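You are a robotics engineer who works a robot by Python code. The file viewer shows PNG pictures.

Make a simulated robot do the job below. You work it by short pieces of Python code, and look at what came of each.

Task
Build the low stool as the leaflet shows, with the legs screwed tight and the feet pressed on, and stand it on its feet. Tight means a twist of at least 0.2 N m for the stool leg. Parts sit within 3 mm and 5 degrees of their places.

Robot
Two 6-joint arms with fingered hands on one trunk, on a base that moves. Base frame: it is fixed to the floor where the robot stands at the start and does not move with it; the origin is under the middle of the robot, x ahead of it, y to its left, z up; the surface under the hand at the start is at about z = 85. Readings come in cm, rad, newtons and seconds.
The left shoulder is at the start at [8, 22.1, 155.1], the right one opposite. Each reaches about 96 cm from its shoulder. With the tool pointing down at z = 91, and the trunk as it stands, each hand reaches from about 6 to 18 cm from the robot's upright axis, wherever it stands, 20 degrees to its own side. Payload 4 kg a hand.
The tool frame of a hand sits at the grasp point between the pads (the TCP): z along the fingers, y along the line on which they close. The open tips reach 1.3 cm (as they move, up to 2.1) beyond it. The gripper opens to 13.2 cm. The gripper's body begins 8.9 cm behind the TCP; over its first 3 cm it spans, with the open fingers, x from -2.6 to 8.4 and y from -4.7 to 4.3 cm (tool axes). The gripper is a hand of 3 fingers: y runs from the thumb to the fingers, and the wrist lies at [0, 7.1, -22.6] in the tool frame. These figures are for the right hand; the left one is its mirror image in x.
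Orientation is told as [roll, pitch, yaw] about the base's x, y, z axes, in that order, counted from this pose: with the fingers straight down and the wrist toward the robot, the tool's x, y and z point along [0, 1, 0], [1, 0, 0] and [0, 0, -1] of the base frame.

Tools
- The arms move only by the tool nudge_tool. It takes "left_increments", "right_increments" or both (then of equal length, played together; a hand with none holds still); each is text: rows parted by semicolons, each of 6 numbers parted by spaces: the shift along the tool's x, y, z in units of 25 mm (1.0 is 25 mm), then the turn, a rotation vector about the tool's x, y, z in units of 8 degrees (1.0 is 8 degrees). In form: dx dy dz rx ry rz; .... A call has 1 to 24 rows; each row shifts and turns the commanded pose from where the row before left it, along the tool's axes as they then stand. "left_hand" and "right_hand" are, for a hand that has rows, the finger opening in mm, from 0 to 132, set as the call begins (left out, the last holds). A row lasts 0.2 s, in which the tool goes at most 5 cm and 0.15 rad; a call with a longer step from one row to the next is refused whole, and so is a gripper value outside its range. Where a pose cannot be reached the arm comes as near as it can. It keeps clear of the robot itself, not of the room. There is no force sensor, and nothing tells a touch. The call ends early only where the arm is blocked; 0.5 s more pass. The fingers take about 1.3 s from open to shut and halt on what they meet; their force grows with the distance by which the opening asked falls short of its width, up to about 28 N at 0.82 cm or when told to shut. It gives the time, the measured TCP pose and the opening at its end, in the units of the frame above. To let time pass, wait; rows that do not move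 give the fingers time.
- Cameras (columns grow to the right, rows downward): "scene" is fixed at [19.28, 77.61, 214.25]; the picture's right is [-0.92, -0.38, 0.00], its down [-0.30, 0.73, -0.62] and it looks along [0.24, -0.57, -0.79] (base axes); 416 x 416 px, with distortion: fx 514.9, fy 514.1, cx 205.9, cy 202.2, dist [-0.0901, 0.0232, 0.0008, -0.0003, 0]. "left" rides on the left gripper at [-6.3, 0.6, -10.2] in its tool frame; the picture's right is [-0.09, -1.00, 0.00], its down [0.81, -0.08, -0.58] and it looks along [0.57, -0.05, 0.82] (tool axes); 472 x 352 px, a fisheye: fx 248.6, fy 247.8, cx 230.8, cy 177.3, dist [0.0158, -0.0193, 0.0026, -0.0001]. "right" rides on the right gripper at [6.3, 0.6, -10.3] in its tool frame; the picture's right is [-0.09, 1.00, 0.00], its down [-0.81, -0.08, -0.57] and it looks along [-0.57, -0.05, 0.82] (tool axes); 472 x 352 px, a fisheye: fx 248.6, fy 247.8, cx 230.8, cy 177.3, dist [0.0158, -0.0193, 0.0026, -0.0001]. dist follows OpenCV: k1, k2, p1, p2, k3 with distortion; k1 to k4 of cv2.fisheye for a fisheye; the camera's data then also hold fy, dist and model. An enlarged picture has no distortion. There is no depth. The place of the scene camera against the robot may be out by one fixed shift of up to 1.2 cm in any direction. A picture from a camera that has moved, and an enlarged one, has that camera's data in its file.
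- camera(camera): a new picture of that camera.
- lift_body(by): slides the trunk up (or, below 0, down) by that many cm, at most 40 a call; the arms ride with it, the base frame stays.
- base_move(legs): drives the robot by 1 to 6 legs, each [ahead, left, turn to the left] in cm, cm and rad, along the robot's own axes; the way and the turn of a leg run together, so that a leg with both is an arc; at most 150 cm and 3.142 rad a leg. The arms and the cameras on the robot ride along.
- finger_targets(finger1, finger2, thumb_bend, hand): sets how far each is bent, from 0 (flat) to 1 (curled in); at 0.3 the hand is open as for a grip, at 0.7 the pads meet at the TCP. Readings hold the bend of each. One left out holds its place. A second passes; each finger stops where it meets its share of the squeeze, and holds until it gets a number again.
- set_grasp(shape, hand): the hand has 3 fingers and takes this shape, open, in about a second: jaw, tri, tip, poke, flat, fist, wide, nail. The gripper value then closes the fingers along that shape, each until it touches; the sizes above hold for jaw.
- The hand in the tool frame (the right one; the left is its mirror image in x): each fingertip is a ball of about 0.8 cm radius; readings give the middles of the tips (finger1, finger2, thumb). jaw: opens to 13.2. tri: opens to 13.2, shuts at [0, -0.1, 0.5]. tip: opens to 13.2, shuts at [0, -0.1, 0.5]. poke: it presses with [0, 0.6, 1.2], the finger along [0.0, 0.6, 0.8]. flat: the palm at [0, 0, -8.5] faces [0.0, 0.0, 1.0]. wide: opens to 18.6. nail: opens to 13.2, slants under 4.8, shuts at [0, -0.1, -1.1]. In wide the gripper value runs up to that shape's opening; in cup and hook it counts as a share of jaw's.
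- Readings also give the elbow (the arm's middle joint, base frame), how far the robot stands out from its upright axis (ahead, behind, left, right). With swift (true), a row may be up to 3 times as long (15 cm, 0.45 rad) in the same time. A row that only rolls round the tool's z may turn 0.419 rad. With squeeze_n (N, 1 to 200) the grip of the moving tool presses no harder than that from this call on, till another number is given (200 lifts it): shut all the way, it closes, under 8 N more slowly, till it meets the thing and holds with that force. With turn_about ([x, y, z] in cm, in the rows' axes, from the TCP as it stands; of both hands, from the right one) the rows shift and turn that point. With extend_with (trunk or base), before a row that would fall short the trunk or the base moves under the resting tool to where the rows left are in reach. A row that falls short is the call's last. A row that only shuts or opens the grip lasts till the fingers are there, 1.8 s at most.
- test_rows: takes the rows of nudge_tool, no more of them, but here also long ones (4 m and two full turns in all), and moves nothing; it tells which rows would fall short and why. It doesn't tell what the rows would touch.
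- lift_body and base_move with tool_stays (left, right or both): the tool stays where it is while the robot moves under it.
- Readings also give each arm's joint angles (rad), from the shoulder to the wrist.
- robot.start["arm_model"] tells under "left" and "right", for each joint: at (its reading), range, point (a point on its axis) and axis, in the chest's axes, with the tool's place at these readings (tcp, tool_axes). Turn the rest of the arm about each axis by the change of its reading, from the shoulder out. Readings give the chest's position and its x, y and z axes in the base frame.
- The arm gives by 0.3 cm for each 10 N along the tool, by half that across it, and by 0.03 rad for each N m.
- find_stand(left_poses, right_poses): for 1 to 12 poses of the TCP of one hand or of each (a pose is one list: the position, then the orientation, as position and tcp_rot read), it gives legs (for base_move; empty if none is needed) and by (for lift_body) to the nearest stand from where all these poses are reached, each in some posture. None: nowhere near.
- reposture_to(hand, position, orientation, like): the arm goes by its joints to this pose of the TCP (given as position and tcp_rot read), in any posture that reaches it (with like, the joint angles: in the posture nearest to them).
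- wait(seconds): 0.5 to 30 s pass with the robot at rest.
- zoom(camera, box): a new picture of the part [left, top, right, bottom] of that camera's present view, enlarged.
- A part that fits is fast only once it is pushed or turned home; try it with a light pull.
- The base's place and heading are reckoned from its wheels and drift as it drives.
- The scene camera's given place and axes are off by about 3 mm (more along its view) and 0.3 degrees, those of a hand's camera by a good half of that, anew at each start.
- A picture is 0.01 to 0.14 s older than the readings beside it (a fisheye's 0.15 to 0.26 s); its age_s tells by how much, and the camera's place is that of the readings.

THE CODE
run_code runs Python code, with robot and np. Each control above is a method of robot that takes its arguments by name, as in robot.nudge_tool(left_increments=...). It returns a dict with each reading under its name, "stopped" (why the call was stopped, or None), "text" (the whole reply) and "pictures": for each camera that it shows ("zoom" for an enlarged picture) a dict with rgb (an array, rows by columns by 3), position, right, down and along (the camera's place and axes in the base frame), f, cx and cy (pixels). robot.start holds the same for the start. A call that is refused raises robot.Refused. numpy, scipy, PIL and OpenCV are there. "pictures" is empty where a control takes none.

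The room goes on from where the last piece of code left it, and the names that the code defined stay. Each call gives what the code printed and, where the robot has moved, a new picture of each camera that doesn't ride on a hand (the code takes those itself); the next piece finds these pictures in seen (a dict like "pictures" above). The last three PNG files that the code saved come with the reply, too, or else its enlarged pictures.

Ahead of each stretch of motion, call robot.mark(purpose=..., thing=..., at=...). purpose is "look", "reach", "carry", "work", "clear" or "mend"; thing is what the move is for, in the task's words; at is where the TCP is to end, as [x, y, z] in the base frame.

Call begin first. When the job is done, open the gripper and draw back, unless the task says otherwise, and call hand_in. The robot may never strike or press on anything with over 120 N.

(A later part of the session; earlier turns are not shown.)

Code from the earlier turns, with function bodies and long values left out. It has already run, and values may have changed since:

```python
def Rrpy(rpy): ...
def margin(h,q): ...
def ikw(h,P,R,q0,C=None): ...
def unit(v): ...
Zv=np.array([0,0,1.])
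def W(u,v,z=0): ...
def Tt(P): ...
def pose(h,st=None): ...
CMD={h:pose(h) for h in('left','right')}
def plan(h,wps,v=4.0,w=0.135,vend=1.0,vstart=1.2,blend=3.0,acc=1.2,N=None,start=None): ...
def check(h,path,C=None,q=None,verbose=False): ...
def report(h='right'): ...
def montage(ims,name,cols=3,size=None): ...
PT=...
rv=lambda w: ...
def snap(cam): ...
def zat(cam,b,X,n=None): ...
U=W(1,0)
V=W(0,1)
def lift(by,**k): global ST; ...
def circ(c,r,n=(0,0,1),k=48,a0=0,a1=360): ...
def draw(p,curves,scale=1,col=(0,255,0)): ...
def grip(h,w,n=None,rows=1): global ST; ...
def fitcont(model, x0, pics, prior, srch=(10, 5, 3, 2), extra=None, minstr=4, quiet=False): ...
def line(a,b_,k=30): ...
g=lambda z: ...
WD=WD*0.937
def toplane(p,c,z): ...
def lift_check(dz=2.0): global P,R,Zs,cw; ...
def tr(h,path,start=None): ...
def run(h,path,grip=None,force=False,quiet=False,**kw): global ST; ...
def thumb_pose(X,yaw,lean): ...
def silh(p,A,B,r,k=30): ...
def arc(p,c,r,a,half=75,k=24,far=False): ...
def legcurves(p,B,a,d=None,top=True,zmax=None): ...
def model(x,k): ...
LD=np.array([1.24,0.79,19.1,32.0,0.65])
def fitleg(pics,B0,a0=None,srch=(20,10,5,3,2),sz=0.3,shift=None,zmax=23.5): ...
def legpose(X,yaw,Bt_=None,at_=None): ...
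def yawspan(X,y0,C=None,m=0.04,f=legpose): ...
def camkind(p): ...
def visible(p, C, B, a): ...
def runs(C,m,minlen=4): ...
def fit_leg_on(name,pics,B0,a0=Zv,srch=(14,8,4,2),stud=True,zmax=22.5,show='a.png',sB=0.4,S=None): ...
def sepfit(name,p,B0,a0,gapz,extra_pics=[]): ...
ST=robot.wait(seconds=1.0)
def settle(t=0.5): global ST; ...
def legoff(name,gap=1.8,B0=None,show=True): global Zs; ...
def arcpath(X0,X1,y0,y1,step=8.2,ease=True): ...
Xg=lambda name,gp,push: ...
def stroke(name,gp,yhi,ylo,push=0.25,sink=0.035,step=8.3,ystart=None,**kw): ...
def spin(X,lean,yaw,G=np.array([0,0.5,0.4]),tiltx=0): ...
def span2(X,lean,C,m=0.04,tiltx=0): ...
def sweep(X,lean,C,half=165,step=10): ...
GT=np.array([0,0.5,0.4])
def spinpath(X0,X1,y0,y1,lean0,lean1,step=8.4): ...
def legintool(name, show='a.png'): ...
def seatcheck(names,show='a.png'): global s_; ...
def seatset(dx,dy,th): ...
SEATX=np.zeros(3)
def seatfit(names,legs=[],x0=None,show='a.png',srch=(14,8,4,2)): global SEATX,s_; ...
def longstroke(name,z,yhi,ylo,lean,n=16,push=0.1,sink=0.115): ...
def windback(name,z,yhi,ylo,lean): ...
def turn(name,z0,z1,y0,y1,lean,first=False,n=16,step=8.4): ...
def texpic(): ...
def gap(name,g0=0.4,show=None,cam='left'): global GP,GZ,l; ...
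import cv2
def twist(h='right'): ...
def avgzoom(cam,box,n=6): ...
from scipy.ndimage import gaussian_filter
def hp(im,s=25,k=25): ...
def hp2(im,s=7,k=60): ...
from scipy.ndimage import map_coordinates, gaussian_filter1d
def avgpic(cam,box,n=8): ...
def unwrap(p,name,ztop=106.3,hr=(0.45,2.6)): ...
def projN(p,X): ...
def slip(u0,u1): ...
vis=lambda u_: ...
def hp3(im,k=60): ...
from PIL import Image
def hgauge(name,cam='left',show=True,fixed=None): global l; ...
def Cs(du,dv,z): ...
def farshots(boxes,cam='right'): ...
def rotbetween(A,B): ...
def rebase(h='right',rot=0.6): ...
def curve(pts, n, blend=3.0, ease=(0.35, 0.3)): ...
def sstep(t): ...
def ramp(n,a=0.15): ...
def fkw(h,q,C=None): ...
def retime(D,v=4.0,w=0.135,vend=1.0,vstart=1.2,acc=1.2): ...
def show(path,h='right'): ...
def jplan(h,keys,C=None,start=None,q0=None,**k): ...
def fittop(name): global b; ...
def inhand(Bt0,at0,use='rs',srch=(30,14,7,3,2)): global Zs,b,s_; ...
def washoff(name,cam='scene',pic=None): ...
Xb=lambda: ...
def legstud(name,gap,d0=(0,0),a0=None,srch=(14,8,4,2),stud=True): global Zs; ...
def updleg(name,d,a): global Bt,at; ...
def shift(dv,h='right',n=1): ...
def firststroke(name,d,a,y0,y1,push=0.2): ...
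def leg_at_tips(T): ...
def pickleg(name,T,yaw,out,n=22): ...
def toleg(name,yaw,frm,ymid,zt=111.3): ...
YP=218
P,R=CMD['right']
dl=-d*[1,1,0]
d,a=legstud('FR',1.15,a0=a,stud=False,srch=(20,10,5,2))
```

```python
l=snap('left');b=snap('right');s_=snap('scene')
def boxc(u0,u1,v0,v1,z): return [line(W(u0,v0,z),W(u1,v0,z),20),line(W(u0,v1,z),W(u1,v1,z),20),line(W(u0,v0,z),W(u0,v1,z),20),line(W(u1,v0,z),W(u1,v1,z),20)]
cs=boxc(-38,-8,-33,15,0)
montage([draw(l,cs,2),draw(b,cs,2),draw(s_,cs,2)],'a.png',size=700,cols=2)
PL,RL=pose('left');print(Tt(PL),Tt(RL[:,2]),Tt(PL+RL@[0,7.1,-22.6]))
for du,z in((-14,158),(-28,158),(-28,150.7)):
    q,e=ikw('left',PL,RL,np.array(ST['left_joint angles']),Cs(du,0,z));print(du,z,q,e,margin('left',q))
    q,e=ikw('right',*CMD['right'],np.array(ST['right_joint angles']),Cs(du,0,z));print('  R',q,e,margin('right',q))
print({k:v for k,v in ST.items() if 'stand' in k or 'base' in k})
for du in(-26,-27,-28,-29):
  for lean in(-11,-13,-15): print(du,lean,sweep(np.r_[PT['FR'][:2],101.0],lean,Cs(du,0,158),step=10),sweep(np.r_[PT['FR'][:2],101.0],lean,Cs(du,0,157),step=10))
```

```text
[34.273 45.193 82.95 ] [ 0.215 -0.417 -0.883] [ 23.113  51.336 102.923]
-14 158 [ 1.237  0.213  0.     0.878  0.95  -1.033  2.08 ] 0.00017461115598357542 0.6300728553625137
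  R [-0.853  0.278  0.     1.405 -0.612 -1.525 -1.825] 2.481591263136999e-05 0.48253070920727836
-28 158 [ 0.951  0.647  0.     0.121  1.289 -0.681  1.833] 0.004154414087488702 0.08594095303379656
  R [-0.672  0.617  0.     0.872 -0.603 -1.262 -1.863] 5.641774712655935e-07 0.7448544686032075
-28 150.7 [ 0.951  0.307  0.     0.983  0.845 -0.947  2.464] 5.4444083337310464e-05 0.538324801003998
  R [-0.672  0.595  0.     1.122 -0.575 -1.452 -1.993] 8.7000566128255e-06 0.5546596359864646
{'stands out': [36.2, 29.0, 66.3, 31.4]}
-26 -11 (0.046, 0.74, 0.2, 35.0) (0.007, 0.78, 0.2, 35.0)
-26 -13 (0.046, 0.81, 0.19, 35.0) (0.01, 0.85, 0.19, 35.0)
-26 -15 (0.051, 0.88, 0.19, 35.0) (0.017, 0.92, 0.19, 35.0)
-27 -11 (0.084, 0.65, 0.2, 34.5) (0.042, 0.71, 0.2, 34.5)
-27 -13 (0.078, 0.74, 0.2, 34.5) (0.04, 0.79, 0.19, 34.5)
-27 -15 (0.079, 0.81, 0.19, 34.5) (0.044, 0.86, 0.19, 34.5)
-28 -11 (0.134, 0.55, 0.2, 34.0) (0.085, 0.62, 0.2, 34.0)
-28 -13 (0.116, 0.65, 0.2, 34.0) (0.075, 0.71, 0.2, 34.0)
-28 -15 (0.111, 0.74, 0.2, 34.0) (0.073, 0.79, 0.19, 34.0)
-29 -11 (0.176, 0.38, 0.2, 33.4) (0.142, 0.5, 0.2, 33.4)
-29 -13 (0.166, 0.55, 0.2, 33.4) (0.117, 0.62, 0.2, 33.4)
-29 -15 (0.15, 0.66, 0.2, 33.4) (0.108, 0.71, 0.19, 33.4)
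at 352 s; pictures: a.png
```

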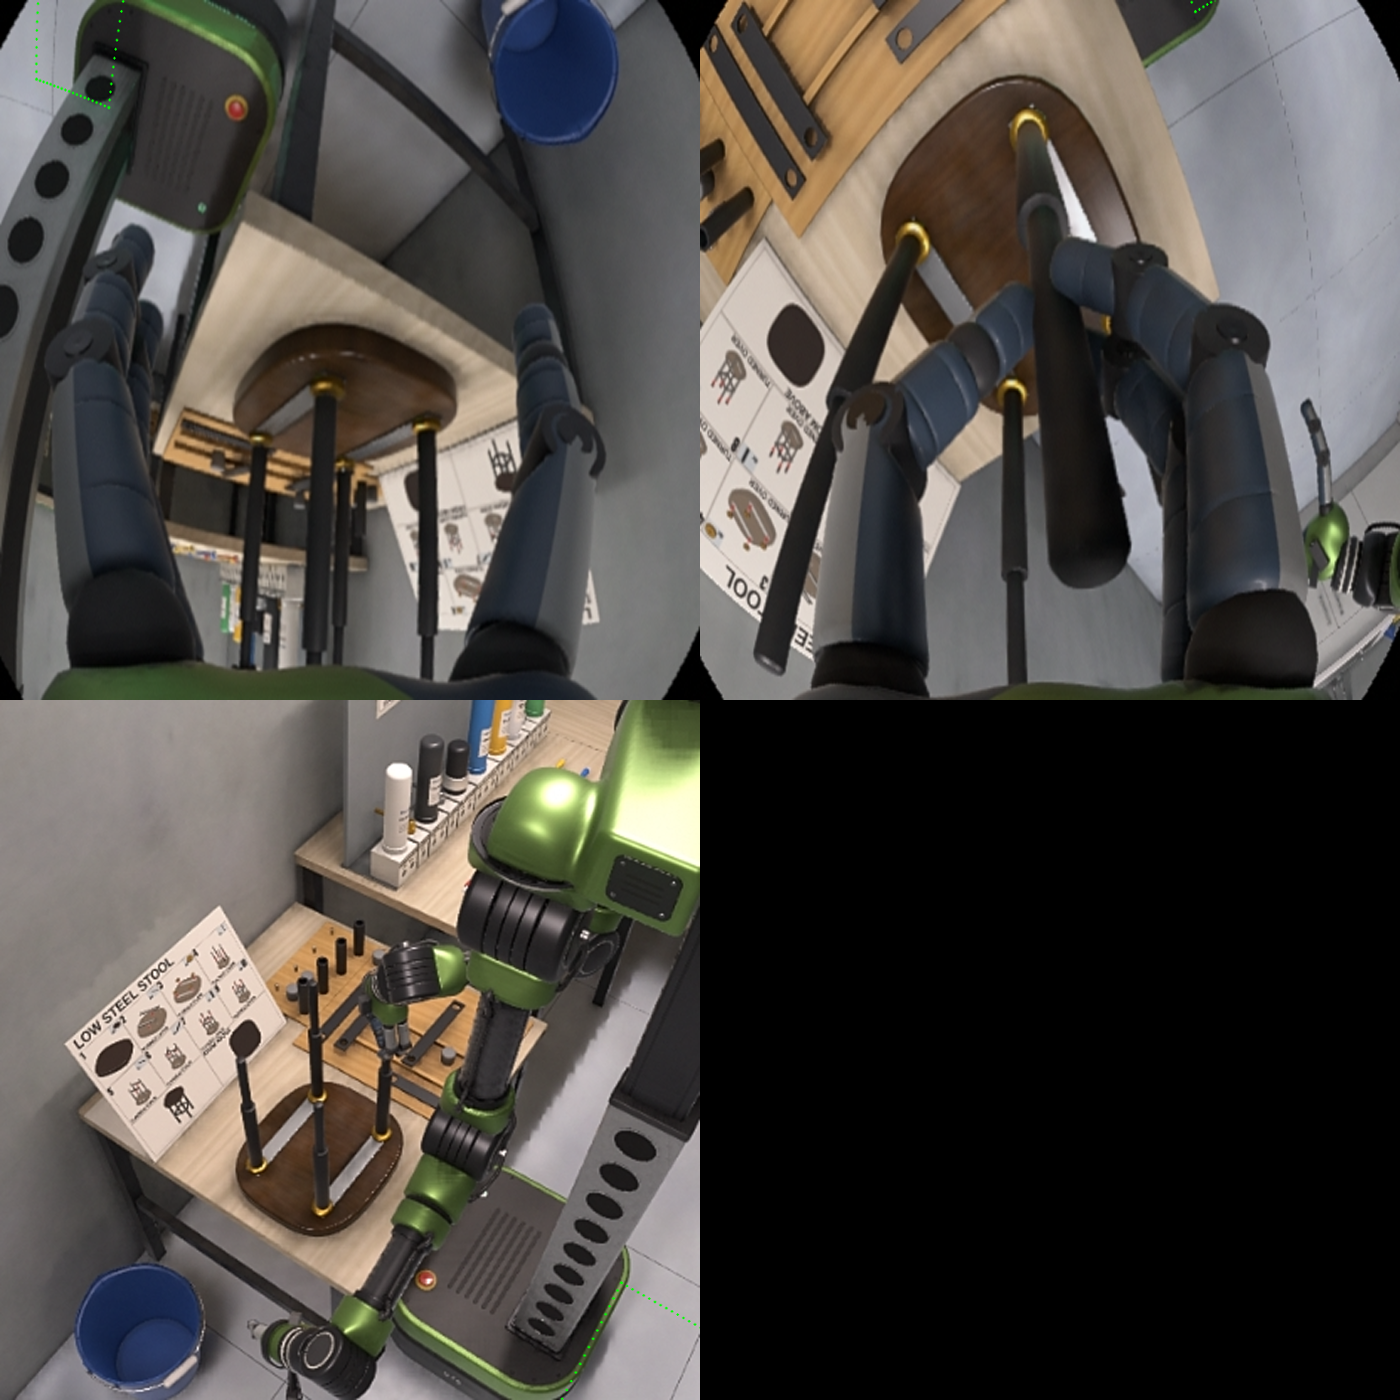

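```python
robot.mark(purpose='work',thing='stool leg 4',at=list(CMD['right'][0]))
grip('right',52,200)
lift(7.4,tool_stays='right');report('left')
ST=robot.base_move(legs=[[-28.5,0,0]],tool_stays='both');print(ST['text'][:600]);report();report('left')
t=legintool('FR')
```

```text
right t=353.6 tab [ 46.461   2.954 100.15 ] yaw_t 152.3 err [-0.107  0.05   0.026] [0.002 0.003 0.006] w 5.26 chest z 150.78 stopped: None
[[1.1, 3.45, 0.47], [-1.19, 3.49, 0.5], [-0.04, -3.53, 0.37]] [0.54, 0.54, 0.54]
right t=355.4 tab [ 46.41    2.954 100.06 ] yaw_t 152.4 err [-0.158  0.049 -0.064] [0.002 0.003 0.007] w 5.24 chest z 158.03 stopped: None
left t=355.4 tab [34.216 45.222 90.4  ] yaw_t -152.3 err [0.114 0.137 0.09 ] [0.001 0.    0.001] w 13.17 chest z 158.03 stopped: None
clock: 361.6
left_position: [43.49, 36.79, 90.34]
left_tcp_rot: [0.487, -0.002, -2.875]
left_width: 13.17
left_shape: jaw
left_bend: [0.3, 0.3, 0.3]
left_fingertips: [[-1.16, 7.47, 0.44], [1.24, 7.43, 0.49], [0.04, -7.55, 0.33]]
left_joint angles: [0.949, 0.298, 0.0, 1.002, 0.843, -0.949, 2.471]
left_elbow: [10.0, 23.76, 123.32]
right_position: [46.33, -7.21, 100.11]
right_tcp_rot: [-0.001, -0.065, 2.445]
right_width: 5.24
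right_shape: jaw
right_bend: [0.54, 0.54, 0.54]
right_fingertips: [[1.1, 3.45, 0.47], [-1.22, 3.41, 0.49], [-0.04, -3.53, 0.37]]
right_joint angles: [-0.672, 0.607, 0.0, 0.8
right t=361.6 tab [ 46.817   2.58  100.11 ] yaw_t 152.1 err [ 0.249 -0.324 -0.014] [0.001 0.    0.001] w 5.24 chest z 158.06 stopped: None
left t=361.6 tab [34.891 45.028 90.34 ] yaw_t -152.7 err [ 0.789 -0.057  0.03 ] [ 0.002  0.001 -0.007] w 13.17 chest z 158.06 stopped: None
leg in tool [1.319 0.636 0.4  ] off (u,v) [-0.395 -1.556] [-0.021 -0.04 ]
at 362 s; pictures: scene, a.png
```

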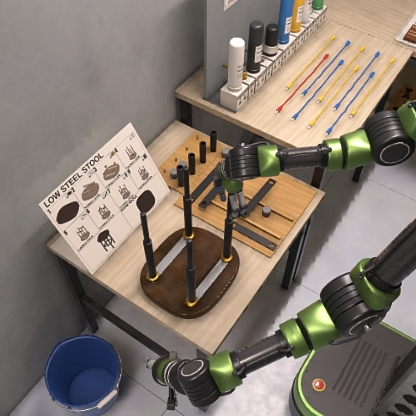

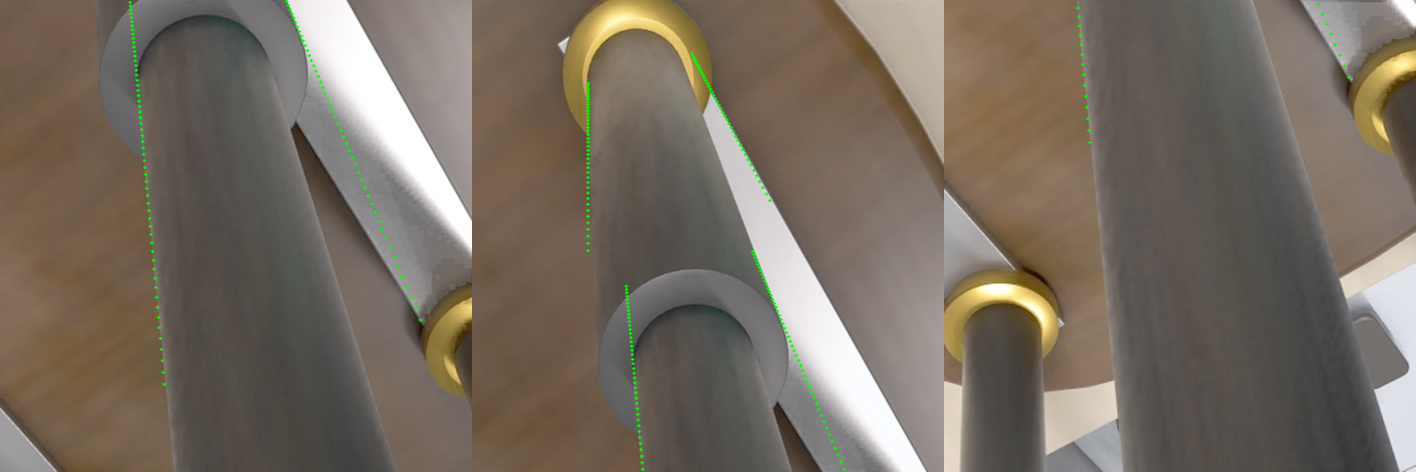

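```python
OD=[np.eye(3),np.zeros(3)]
def pose(h,st=None):
    st=st or ST
    return OD[0]@np.array(st[h+'_position'],float)+OD[1],OD[0]@Rrpy(st[h+'_tcp_rot'])
def chest(st=None):
    st=st or ST
    return OD[0]@np.array(st['chest position'])+OD[1],OD[0]@np.array(st['chest axes']).T
def applyOD(Q,t):
    OD[0],OD[1]=Q@OD[0],Q@OD[1]+t
    for h in CMD: CMD[h]=(Q@CMD[h][0]+t,Q@CMD[h][1])
LEGS=['FR','BR','FL','BL']
def localize(use,apply=True,rng=2.0):
    cams={c:snap(c) for c in set(c for c,_ in use)};pics=[zat(c,cams[c],PT[n]+[0,0,1.5 if c=='right' else 0.5],79 if c=='right' else 60) for c,n in use]
    c0=np.mean([PT[n] for n in LEGS],0)
    def T(x,X): return c0+(X-c0)@rv([0,0,x[2]]).T+[x[0],x[1],0]   # where the world lies in the present readings
    masks=[]
    for p in pics:
        im=p['rgb'].astype(float);masks.append(gaussian_filter(((im[...,0]-im[...,2])/(im.sum(2)+30)>0.27)*((im[...,1]/(im[...,0]+1))>0.66)*1.0,2))
    best=(-1,None)
    for dx in np.arange(-rng,rng+.01,0.15):
        for dy in np.arange(-rng,rng+.01,0.15):
            s=0
            for (c,n),p,m in zip(use,pics,masks):
                cw=T([dx,dy,0],PT[n]-[0,0,1.7]);q=projN(p,np.r_[circ(cw,1.65,Zv,24),circ(cw,2.3,Zv,24)]);v_=map_coordinates(m,[q[:,1],q[:,0]],order=1);s+=v_[:24].sum()-0.6*v_[24:].sum()
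            if s>best[0]:best=(s,[dx,dy,0])
    def model(x,k):
        c,n=use[k];p=pics[k];S=T(x,PT[n])+[0,0,x[3] if c=='left' else 0];cw=S-[0,0,1.52]
        return silh(p,S+[0,0,-0.6],S+[0,0,14],LD[0],60)+[arc(p,cw-Zv*WD[3],WD[2],Zv,60,12)]
    x=fitcont(model,best[1]+[0],pics,np.array([.5,.5,.01,.3]),srch=(12,6,3,2),minstr=3);print('coarse',best,'fit',x,Tt(np.r_[x[:2],0]))
    montage([draw(dict(p,rgb=g(p)),model(x,k)) for k,p in enumerate(pics)],'a.png',size=400,cols=min(4,len(pics)))
    if apply:
        Q=rv([0,0,-x[2]]);applyOD(Q,c0-Q@(c0+[x[0],x[1],0]))
    return x
seatfit([],LEGS,show=None)
x=localize([('right','FR'),('right','BR'),('right','BL'),('left','FR'),('left','FL'),('left','BL')],apply=False)
```

```text
fit {0: (60, 0.24), 1: (60, 0.26), 2: (60, 0.5), 3: (60, 0.23)}
seat [-0.301  0.203  0.   ] 0.8
fit {0: (131, 0.64), 1: (115, 0.28), 2: (82, 1.39), 3: (81, 0.34), 4: (60, 0.65), 5: (74, 0.32)}
coarse (np.float64(79.98773700939742), [np.float64(0.3999999999999986), np.float64(-0.350000000000001), 0]) fit [ 0.435 -0.318 -0.001  0.126] [ 0.492 -0.221  0.   ]
at 362 s; pictures: a.png
```

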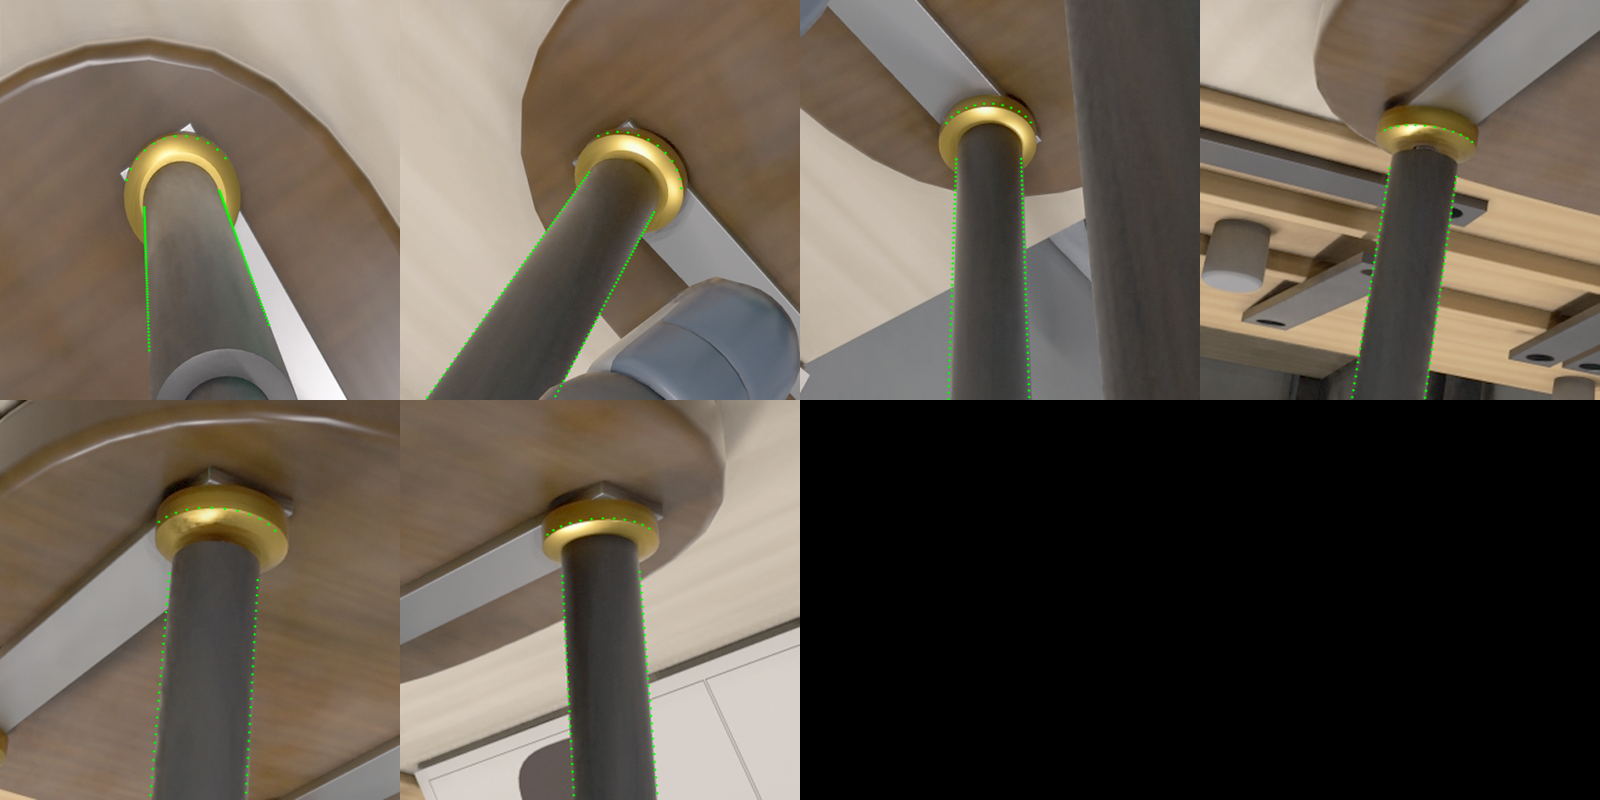

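```python
c0=np.mean([PT[n] for n in LEGS],0);Q=rv([0,0,-x[2]]);applyOD(Q,c0-Q@(c0+[x[0],x[1],0]))
rebase('right',1.0);rebase('left',1.0);report()
t=legintool('FR')
X=np.r_[PT['FR'][:2],101.3];C=chest()
for lean in(-11,-13): print(lean,sweep(X,lean,C,step=8))
P,R=CMD['right'];print(Tt(P+R@GT))
pth=plan('right',[spin(X,-12,197)],v=1.0,w=0.13);print(len(pth),check('right',pth+spinpath(X,X-[0,0,0.5],197,-131,-12,-12)))
```

```text
right t=361.6 tab [ 46.336   2.793 100.11 ] yaw_t 152.2 err [0. 0. 0.] [-0. -0.  0.] w 5.24 chest z 158.06 stopped: None
leg in tool [-0.153  0.594  0.4  ] off (u,v) [-0.076 -0.129] [-0.003 -0.003]
-11 (0.13, 0.54, 0.16, 33.3)
-13 (0.112, 0.65, 0.16, 33.3)
[45.872  3.038 99.743]
7 (0.13, 0.17, array([-0.585,  0.638,  0.   ,  0.88 ,  0.153, -1.05 ,  2.818]))
at 362 s; pictures: a.png
```

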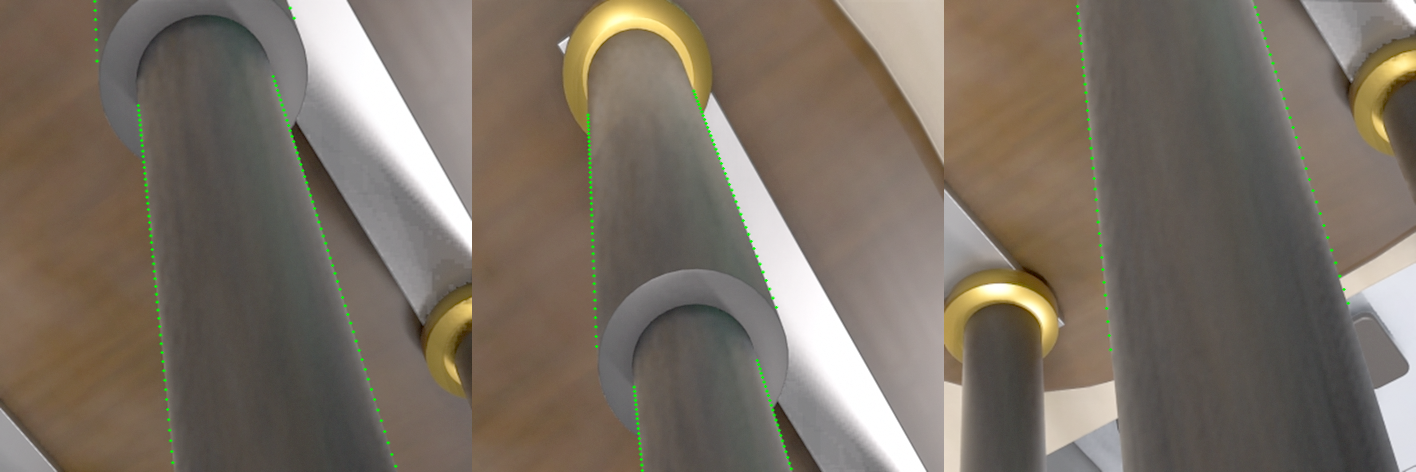

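```python
CO=np.zeros(3)
def legintool(name,show=None):
    P,R=pose('right');b=snap('right');S=PT[name]
    pics=[zat('right',b,P+R@[0,0.5,1.5]),zat('right',b,np.r_[S[:2],P[2]-10]),zat('right',b,np.r_[S[:2],P[2]+2.5])]
    ax=lambda x:unit(Zv+x[2]*U+x[3]*V)
    def model(x,k):
        G=np.r_[S[:2],P[2]]+x[0]*U+x[1]*V;a=ax(x);p=pics[k];sh=G+a*(S[2]-1.2+LD[2]-P[2])
        return silh(p,sh+a*2.5,G+a*4.0,LD[1],60)+silh(p,sh-a*15,sh-a*2.3,LD[0],40)
    x=fitcont(model,[0,0,0,0],pics,np.array([.3,.3,.003,.003]),srch=(24,12,6,3),minstr=3,quiet=True)
    G=np.r_[S[:2],P[2]]+x[0]*U+x[1]*V;t=R.T@(G-P);a=R.T@ax(x);t=t+a*(GT[2]-t[2])/a[2]
    if show:montage([draw(dict(p,rgb=g(p)),model(x,k)) for k,p in enumerate(pics)],show,size=472)
    print('leg in tool',t,'off (u,v)',x[:2],x[2:]);return t,x
def centre(name,show=None):
    global CO
    t,x=legintool(name,show)
    if np.abs(t-GT).max()>0.6 or np.abs(x[2:]).max()>0.015: raise RuntimeError('doubtful leg fit')
    CO=CO+(CMD['right'][1]@(t-GT))*[1,1,0]
def cw(name,z,y0,y1,lean,n=16,push=0.45,first=True):
    Xs=np.r_[PT[name][:2],z]+CO;sink=0.125*(y0-y1)/360
    pre=[spin(Xs,lean,y0,GT)]*3+[spin(Xs-Zv*push/2,lean,y0,GT),spin(Xs-Zv*push,lean,y0-3,GT)] if first else []
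    pb=spinpath(Xs-Zv*push,Xs-Zv*(push+sink),y0-(3 if first else 0),y1,lean,lean)
    run('right',pre+pb,grip=0 if first else None,squeeze_n=n);print(ST['right_fingertips'])
def back(name,z,y0,y1,lean,w=38):
    Xs=np.r_[PT[name][:2],z]+CO;P0,R0_=CMD['right'];X0=P0+R0_@GT;n=min(23,int(np.ceil((y1-y0)/12.5)));f=ramp(n,0.08)
    run('right',[CMD['right']]+[spin(X0+(Xs-X0)*min(1,t*5),lean,y0+(y1-y0)*t,GT) for t in f],grip=w,squeeze_n=200,swift=True)
YH,YL,LN=197,-131,-12
robot.mark(purpose='work',thing='stool leg 4',at=list(spin(X,LN,YL)[0]))
run('right',plan('right',[spin(np.r_[PT['FR'][:2],101.4],LN,YH)],v=1.0,w=0.13),grip=38);settle()
centre('FR','b.png')
cw('FR',101.4,YH,YL,LN)
gap('FR',0.39);seatfit([],LEGS,show=None);montage([GZ],'a.png',size=600,cols=1)
```

```text
right t=363.5 tab [ 46.464   3.536 101.69 ] yaw_t -163.0 err [-0.019  0.024  0.003] [ 0.003 -0.001 -0.   ] w 3.77 chest z 157.98 stopped: None
leg in tool [0.122 0.613 0.4  ] off (u,v) [-0.113 -0.108] [0.001 0.001]
right t=374.5 tab [ 46.382   3.774 101.08 ] yaw_t -130.9 err [ 0.142  0.147 -0.043] [0.001 0.004 0.001] w 0.79 chest z 158.04 stopped: None
[[1.14, 1.04, 0.48], [-1.21, 1.13, 0.57], [0.02, -1.03, 0.17]]
FR gap 0.402 lateral 0.04 tilt -0.000 washer lat -0.14 z 0.17
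-0.40:366 -0.36:314 -0.32:271 -0.28:247 -0.24:220 -0.20:187 -0.16:152 -0.12:126 -0.08:111 -0.04:87 -0.00:68 0.04:66 0.08:62 0.12:56 0.16:53 0.20:54 0.24:55 0.28:59 0.32:61 0.36:55 0.40:41 0.44:33 0.48:33 0.52:35 0.56:36 0.60:37
fit {0: (60, 0.24), 1: (60, 0.26), 2: (60, 0.37), 3: (60, 0.25)}
seat [-0.298  0.206  0.   ] 0.8
at 375 s; pictures: scene, b.png, a.png
```

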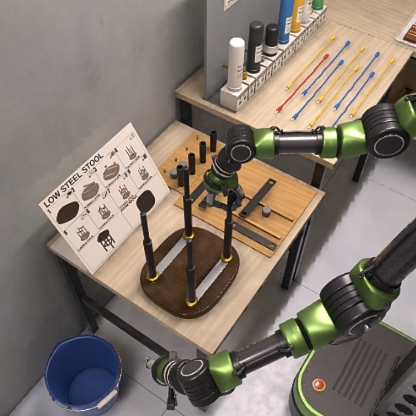

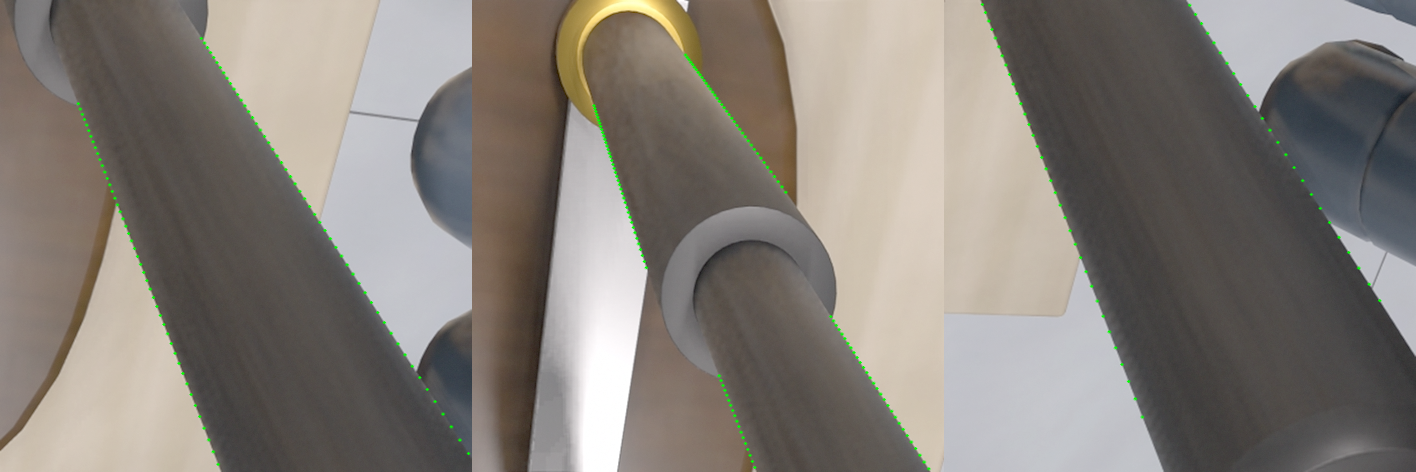

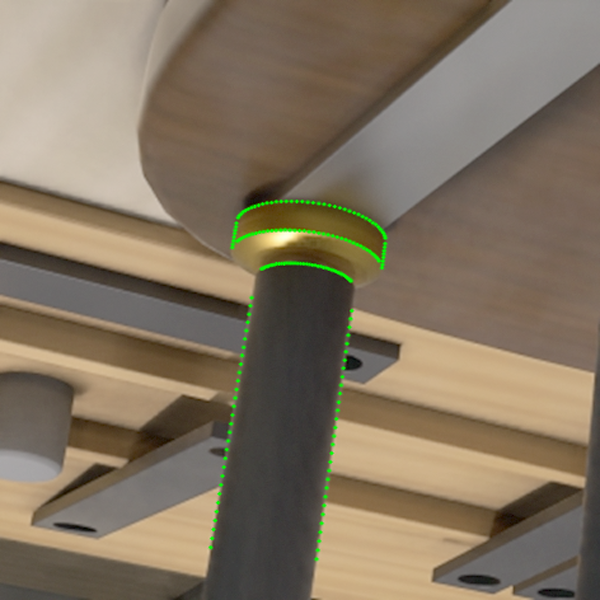

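```python
def quietgap(name,g0):
    import io,contextlib
    with contextlib.redirect_stdout(io.StringIO()): v_=gap(name,g0)
    print(name,'gap %.3f'%v_);return v_
z=101.4
for i in range(3):
    z-=0.114;x0=SEATX.copy()
    robot.mark(purpose='work',thing='stool leg 4',at=list(spin(np.r_[PT['FR'][:2],z],LN,YL)[0]))
    back('FR',z,YL,YH,LN);settle();centre('FR')
    cw('FR',z,YH,YL,LN);quietgap('FR',0.40-0.114*(i+1));seatfit([],LEGS,show=None)
    if np.abs(SEATX-x0).max()>0.15: break
montage([GZ],'a.png',size=600,cols=1)
```

```text
right t=380.6 tab [ 46.473   3.446 101.94 ] yaw_t -163.1 err [0.059 0.079 0.367] [ 0.002 -0.002 -0.002] w 3.93 chest z 158.04 stopped: None
leg in tool [-0.126  0.582  0.4  ] off (u,v) [-0.074 -0.014] [ 0.003 -0.001]
right t=391.1 tab [ 46.136   3.681 101.43 ] yaw_t -131.0 err [ 0.008 -0.047  0.421] [ 0.004  0.004 -0.001] w 0.76 chest z 157.97 stopped: None
[[1.18, 1.06, 0.51], [-1.21, 0.73, 0.44], [0.08, -1.11, 0.24]]
FR gap 0.298
fit {0: (60, 0.25), 1: (60, 0.26), 2: (60, 0.5), 3: (60, 0.23)}
seat [-0.297  0.199  0.   ] 0.79
right t=397.9 tab [ 46.321   3.536 102.06 ] yaw_t -163.1 err [0.02  0.079 0.601] [-0.004 -0.003 -0.002] w 3.83 chest z 157.98 stopped: None
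leg in tool [0.066 0.488 0.4  ] off (u,v) [-0.158 -0.06 ] [-0.002 -0.   ]
right t=409.9 tab [ 46.197   3.683 101.63 ] yaw_t -130.8 err [0.038 0.021 0.735] [0.001 0.003 0.002] w 0.76 chest z 157.98 stopped: None
[[1.16, 0.99, 0.46], [-1.14, 0.87, 0.56], [0.06, -0.98, 0.25]]
FR gap 0.170
fit {0: (60, 0.25), 1: (60, 0.26), 2: (60, 0.38), 3: (60, 0.25)}
seat [-0.305  0.214  0.   ] 0.78
right t=415.9 tab [ 46.457   3.422 102.12 ] yaw_t -163.1 err [0.137 0.008 0.775] [-0.004  0.001 -0.001] w 3.79 chest z 157.98 stopped: None
leg in tool [-0.087  0.519  0.4  ] off (u,v) [-0.067 -0.038] [ 0.001 -0.   ]
right t=427.4 tab [ 46.353   3.911 101.85 ] yaw_t -130.7 err [0.247 0.154 1.069] [ 0.001 -0.003  0.006] w 0.57 chest z 158.02 stopped: None
[[1.18, 1.18, 0.51], [-1.22, 0.94, 0.39], [-0.09, -0.91, 0.33]]
FR gap -0.052
fit {0: (60, 0.24), 1: (60, 0.25), 2: (60, 0.38), 3: (60, 0.27)}
seat [-0.309  0.223  0.   ] 0.77
at 427 s; pictures: scene, a.png
```

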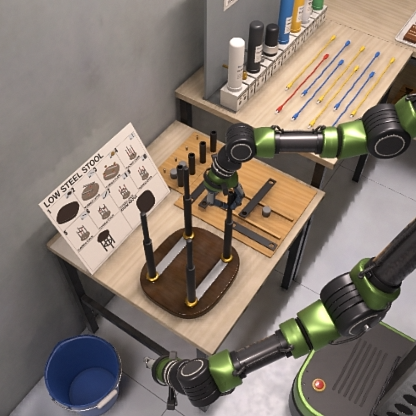

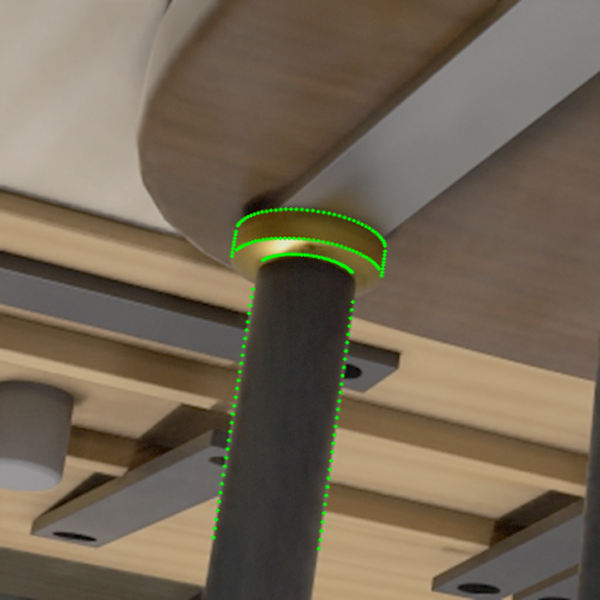

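```python
def rebz():
    P,R=CMD['right'];CMD['right']=(np.r_[P[:2],pose('right')[0][2]],R)
robot.mark(purpose='work',thing='stool leg 4',at=list(spin(np.r_[PT['FR'][:2],100.9],LN,YL)[0]))
back('FR',100.1,YL,YH,LN);settle();rebz();centre('FR');z=(CMD['right'][0]+CMD['right'][1]@GT)[2];print(z)
l0=snap('left');H0=hgauge('FR',fixed=l0,show=False)
cw('FR',z,YH,YL+30,LN,n=200,push=0.6);t1=twist();H1=hgauge('FR',fixed=l0,show=False);seatfit([],LEGS,show=None)
print('twist',t1);z2=z-0.125*298/360
cw('FR',z2,YL+30,YL,LN,n=200,push=0.9,first=False);settle();H2=hgauge('FR',fixed=l0);seatfit([],LEGS,show=None);print('twist',twist())
b=snap('right');Image.fromarray(cv2.resize(b['rgb'],None,fx=2,fy=2)).save('b.png')
```

```text
right t=433.7 tab [ 46.295   3.653 101.36 ] yaw_t -162.5 err [0.023 0.151 0.973] [-0.003 -0.     0.009] w 3.88 chest z 158.08 stopped: None
leg in tool [0.089 0.569 0.4  ] off (u,v) [-0.19   0.012] [-0.001  0.001]
101.05269680511536
height -0.1027 [-0.096  0.331] [-0.082  0.228]
right t=443.3 tab [ 46.036   4.007 100.74 ] yaw_t -100.1 err [0.239 0.215 0.103] [-0.004  0.014  0.014] w 0.44 chest z 157.95 stopped: None
[[1.24, -0.45, 0.02], [-1.22, 1.3, 0.7], [-0.01, -0.67, 0.08]]
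height -0.0890 [-0.173  0.371] [-0.175  0.282]
fit {0: (60, 0.24), 1: (60, 0.26), 2: (60, 0.48), 3: (60, 0.23)}
seat [-0.318  0.215  0.   ] 0.75
twist 0.013614731396808724
right t=444.6 tab [ 46.298   3.736 100.76 ] yaw_t -130.1 err [0.248 0.079 0.434] [0.005 0.011 0.012] w 0.4 chest z 158.13 stopped: None
[[1.15, -0.68, -0.07], [-1.22, 1.3, 0.7], [-0.01, -0.67, 0.08]]
height -0.1515 [-0.149  0.342] [-0.144  0.191]
fit {0: (60, 0.25), 1: (60, 0.23), 2: (60, 0.48), 3: (60, 0.26)}
seat [-0.319  0.211  0.   ] 0.74
twist 0.01065201985696929
at 445 s; pictures: scene, a.png, b.png
```

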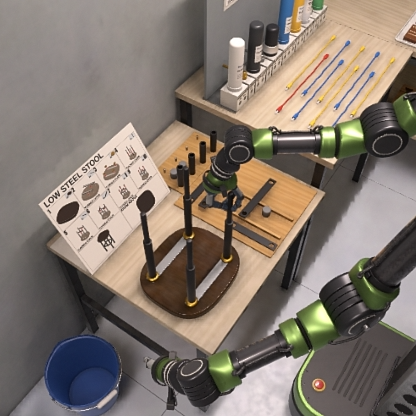

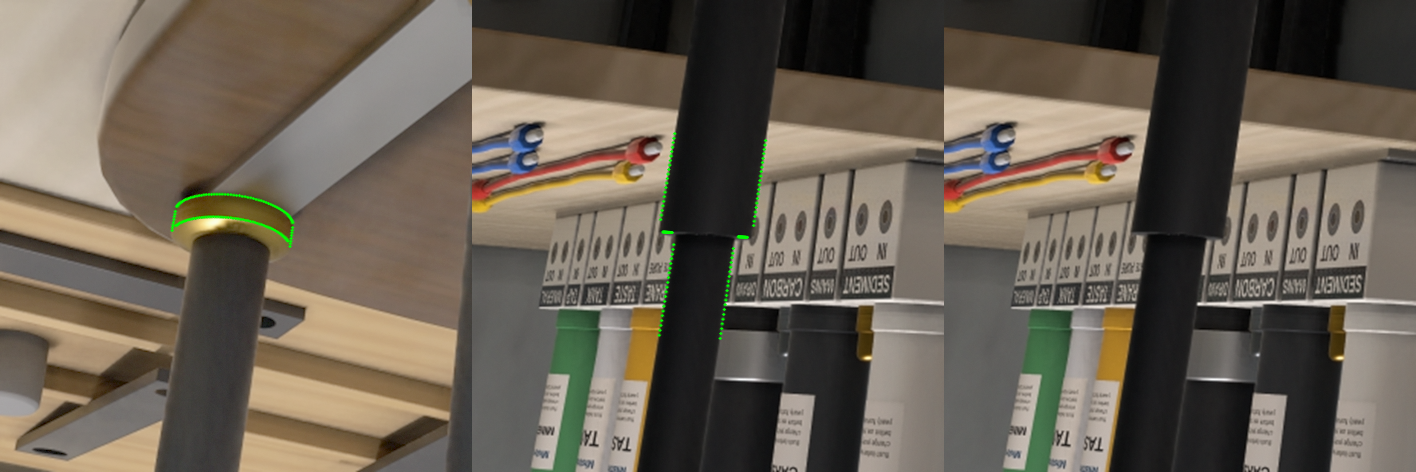

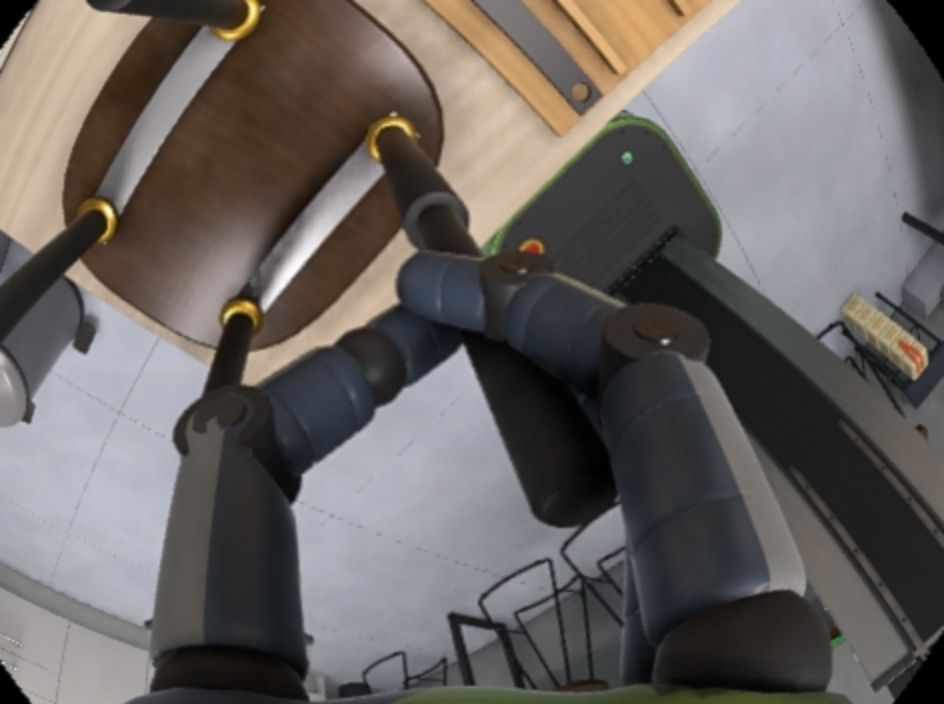

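```python
def release_test(boxes,w=40):
    FA,bA=farshots(boxes);grip('right',w,200);FBk,bB=farshots(boxes)
    r=rotbetween(FA,FBk);print('spring-back',r,'-> N m %.2f'%(-r[2]/0.03));montage([p['rgb'] for p in FA+FBk],'c.png',size=300,cols=len(boxes));return -r[2]/0.03
TQ={'BL':0.32}
TQ['FR']=release_test([[230,270,300,335],[405,140,470,205],[0,140,42,215]])
H3=hgauge('FR',fixed=l0,show=False);gap('FR',0.0);g1=GZ;p1=GP;gap('BL',0.0);montage([g(p1)[130:330,130:330],g(GP)[130:330,130:330]],'a.png',size=600,cols=2)
```

```text
right t=446.8 tab [ 46.204   3.746 100.65 ] yaw_t -130.7 err [0.154 0.09  0.324] [-0.001  0.003  0.006] w 4.0 chest z 157.96 stopped: None
[[1.21, 2.87, 0.62], [-1.1, 2.8, 0.5], [-0.03, -2.88, 0.43]] [0.57, 0.58, 0.58]
n 30 elev -25 daz -0.0029 del -0.0093
n 31 elev -23 daz -0.0014 del -0.0049
n 8 elev -43 daz -0.0087 del -0.0050
spring-back [-0.007 -0.006 -0.004] -> N m 0.14
height -0.0864 [-0.104  0.318] [-0.078  0.232]
FR gap -0.041 lateral 0.02 tilt 0.004 washer lat -0.05 z 0.20
-0.40:347 -0.36:304 -0.32:267 -0.28:247 -0.24:225 -0.20:194 -0.16:155 -0.12:122 -0.08:94 -0.04:62 -0.00:39 0.04:26 0.08:18 0.12:16 0.16:17 0.20:17 0.24:19 0.28:20 0.32:22 0.36:23 0.40:25 0.44:27 0.48:28 0.52:30 0.56:30 0.60:31
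BL gap -0.046 lateral -0.05 tilt -0.000 washer lat 0.01 z 0.25
-0.40:407 -0.36:384 -0.32:359 -0.28:330 -0.24:297 -0.20:264 -0.16:235 -0.12:206 -0.08:157 -0.04:84 -0.00:30 0.04:16 0.08:19 0.12:21 0.16:22 0.20:24 0.24:26 0.28:28 0.32:30 0.36:32 0.40:32 0.44:32 0.48:32 0.52:32 0.56:32 0.60:31
at 447 s; pictures: scene, c.png, a.png
```

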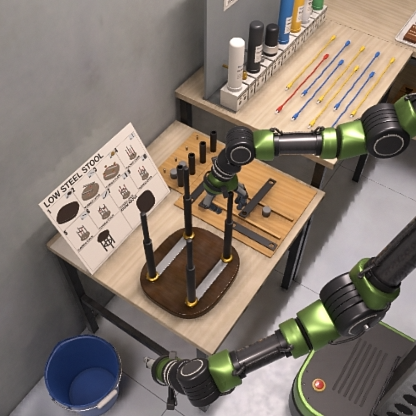

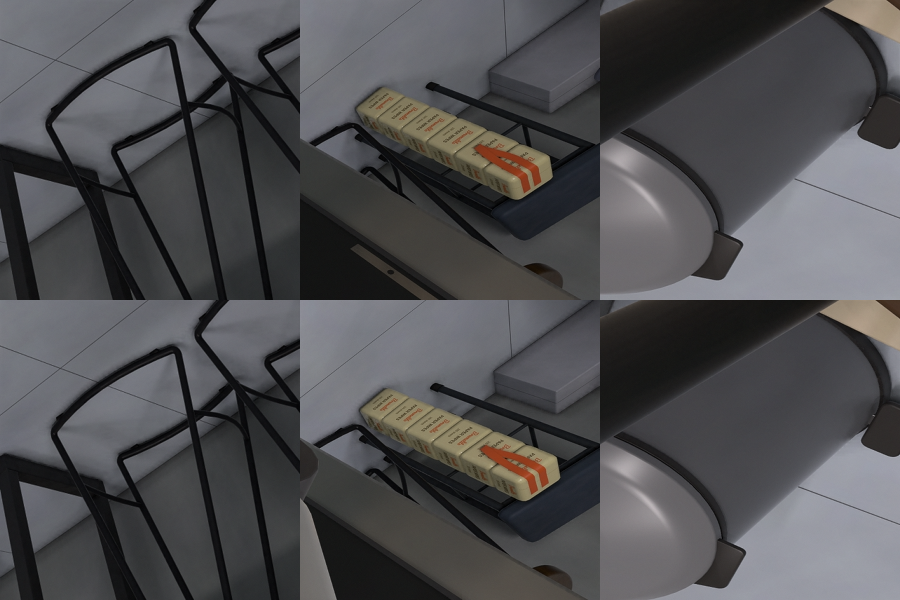

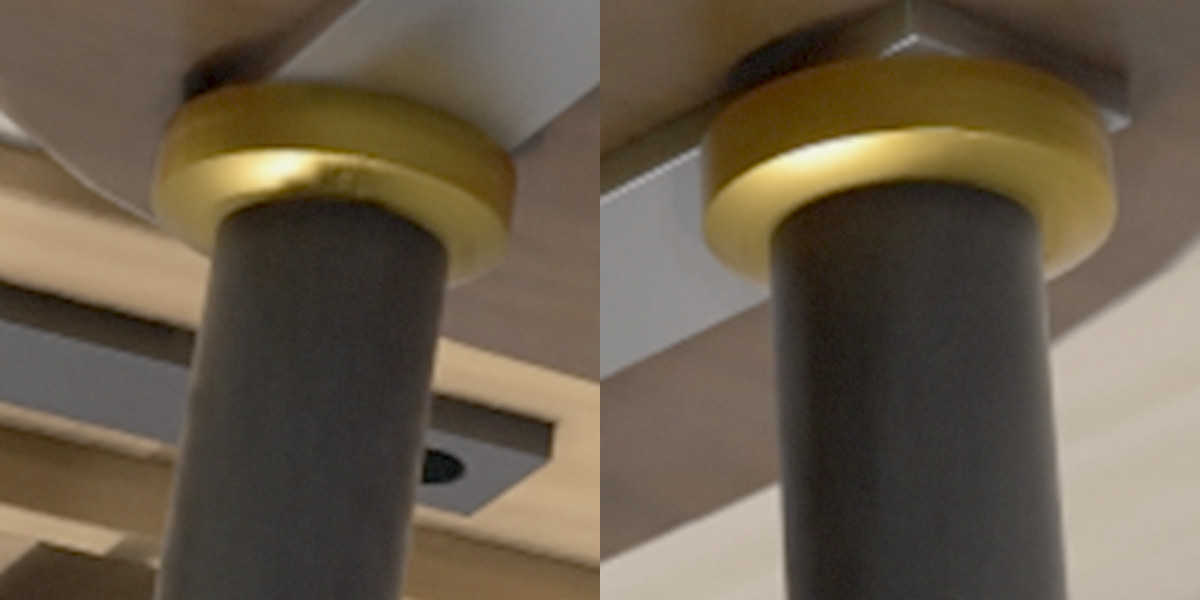

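```python
def tighten(name,y0,lean,push=1.5,tx=0.12):
    global CO
    P,R=CMD['right'];t,x=legintool(name);Gt=GT+[tx,0,0]
    if np.abs(t-GT).max()>0.6: raise RuntimeError('doubtful leg fit')
    X=P+R@t;X[2]=(P+R@GT)[2]
    sp=lambda dz,y_:spin(X-Zv*dz,lean,y_,Gt)
    run('right',[sp(0,y0)]*4+[sp(0.3,y0),sp(0.6,y0-3),sp(1.0,y0-6),sp(push,y0-9),sp(push+0.3,y0-11),sp(push+0.3,y0-12),sp(1.0,y0-14),sp(0.5,y0-18),sp(0.4,y0-23),sp(0.4,y0-27)],grip=0,squeeze_n=200)
    settle();report();print(ST['right_fingertips'])
robot.mark(purpose='work',thing='stool leg 4',at=list(CMD['right'][0]))
rebz();z=(CMD['right'][0]+CMD['right'][1]@GT)[2]
run('right',spinpath(np.r_[PT['FR'][:2],z]+CO,np.r_[PT['FR'][:2],101.0]+CO,YL,YL+27,LN,LN));settle();rebase(rot=0)
tighten('FR',YL+27,LN);seatfit([],LEGS,show=None)
```

```text
right t=448.1 tab [ 45.928   3.841 101.41 ] yaw_t -103.6 err [0.117 0.064 0.123] [0.003 0.006 0.005] w 4.09 chest z 157.96 stopped: None
leg in tool [0.032 0.584 0.4  ] off (u,v) [-0.09  -0.181] [ 0.002 -0.   ]
right t=452.0 tab [ 46.081   3.843 100.28 ] yaw_t -130.4 err [-0.018  0.152 -0.75 ] [0.004 0.001 0.01 ] w 0.36 chest z 157.97 stopped: None
right t=452.5 tab [ 46.081   3.843 100.27 ] yaw_t -130.3 err [-0.018  0.152 -0.76 ] [0.004 0.001 0.012] w 0.37 chest z 157.97 stopped: None
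[[1.18, 1.32, 0.52], [-1.13, -0.17, 0.06], [0.06, -0.9, 0.32]]
fit {0: (60, 0.26), 1: (60, 0.25), 2: (60, 0.48), 3: (60, 0.22)}
seat [-0.323  0.211  0.   ] 0.74
at 453 s; pictures: scene, 1418_zoom.png, 1419_zoom.png, 1420_zoom.png
```

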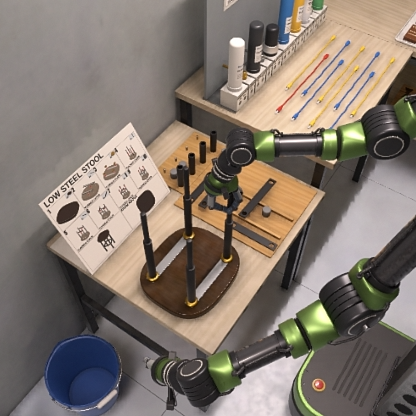

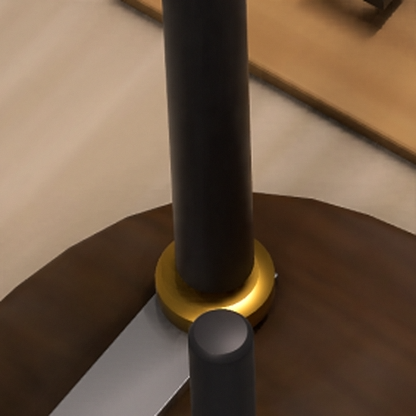

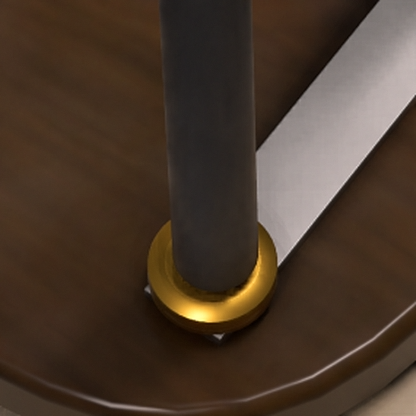

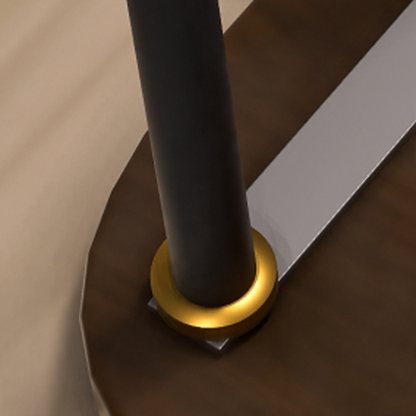

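```python
TQ['FR']=release_test([[230,270,300,335],[405,140,470,205],[0,140,42,215]]);seatfit([],LEGS,show=None)
```

```text
right t=454.1 tab [ 45.962   3.684 100.84 ] yaw_t -130.7 err [-0.138 -0.007 -0.19 ] [0.001 0.    0.006] w 4.07 chest z 158.05 stopped: None
[[1.19, 2.8, 0.49], [-1.27, 2.92, 0.47], [0.02, -2.88, 0.4]] [0.58, 0.57, 0.58]
n 38 elev -24 daz -0.0044 del 0.0017
n 52 elev -22 daz -0.0052 del 0.0049
n 3 elev -45 daz -0.0045 del -0.0004
spring-back [-0.002  0.004 -0.006] -> N m 0.20
fit {0: (60, 0.23), 1: (60, 0.27), 2: (60, 0.47), 3: (60, 0.22)}
seat [-0.319  0.205  0.   ] 0.74
at 454 s; pictures: scene, c.png
```

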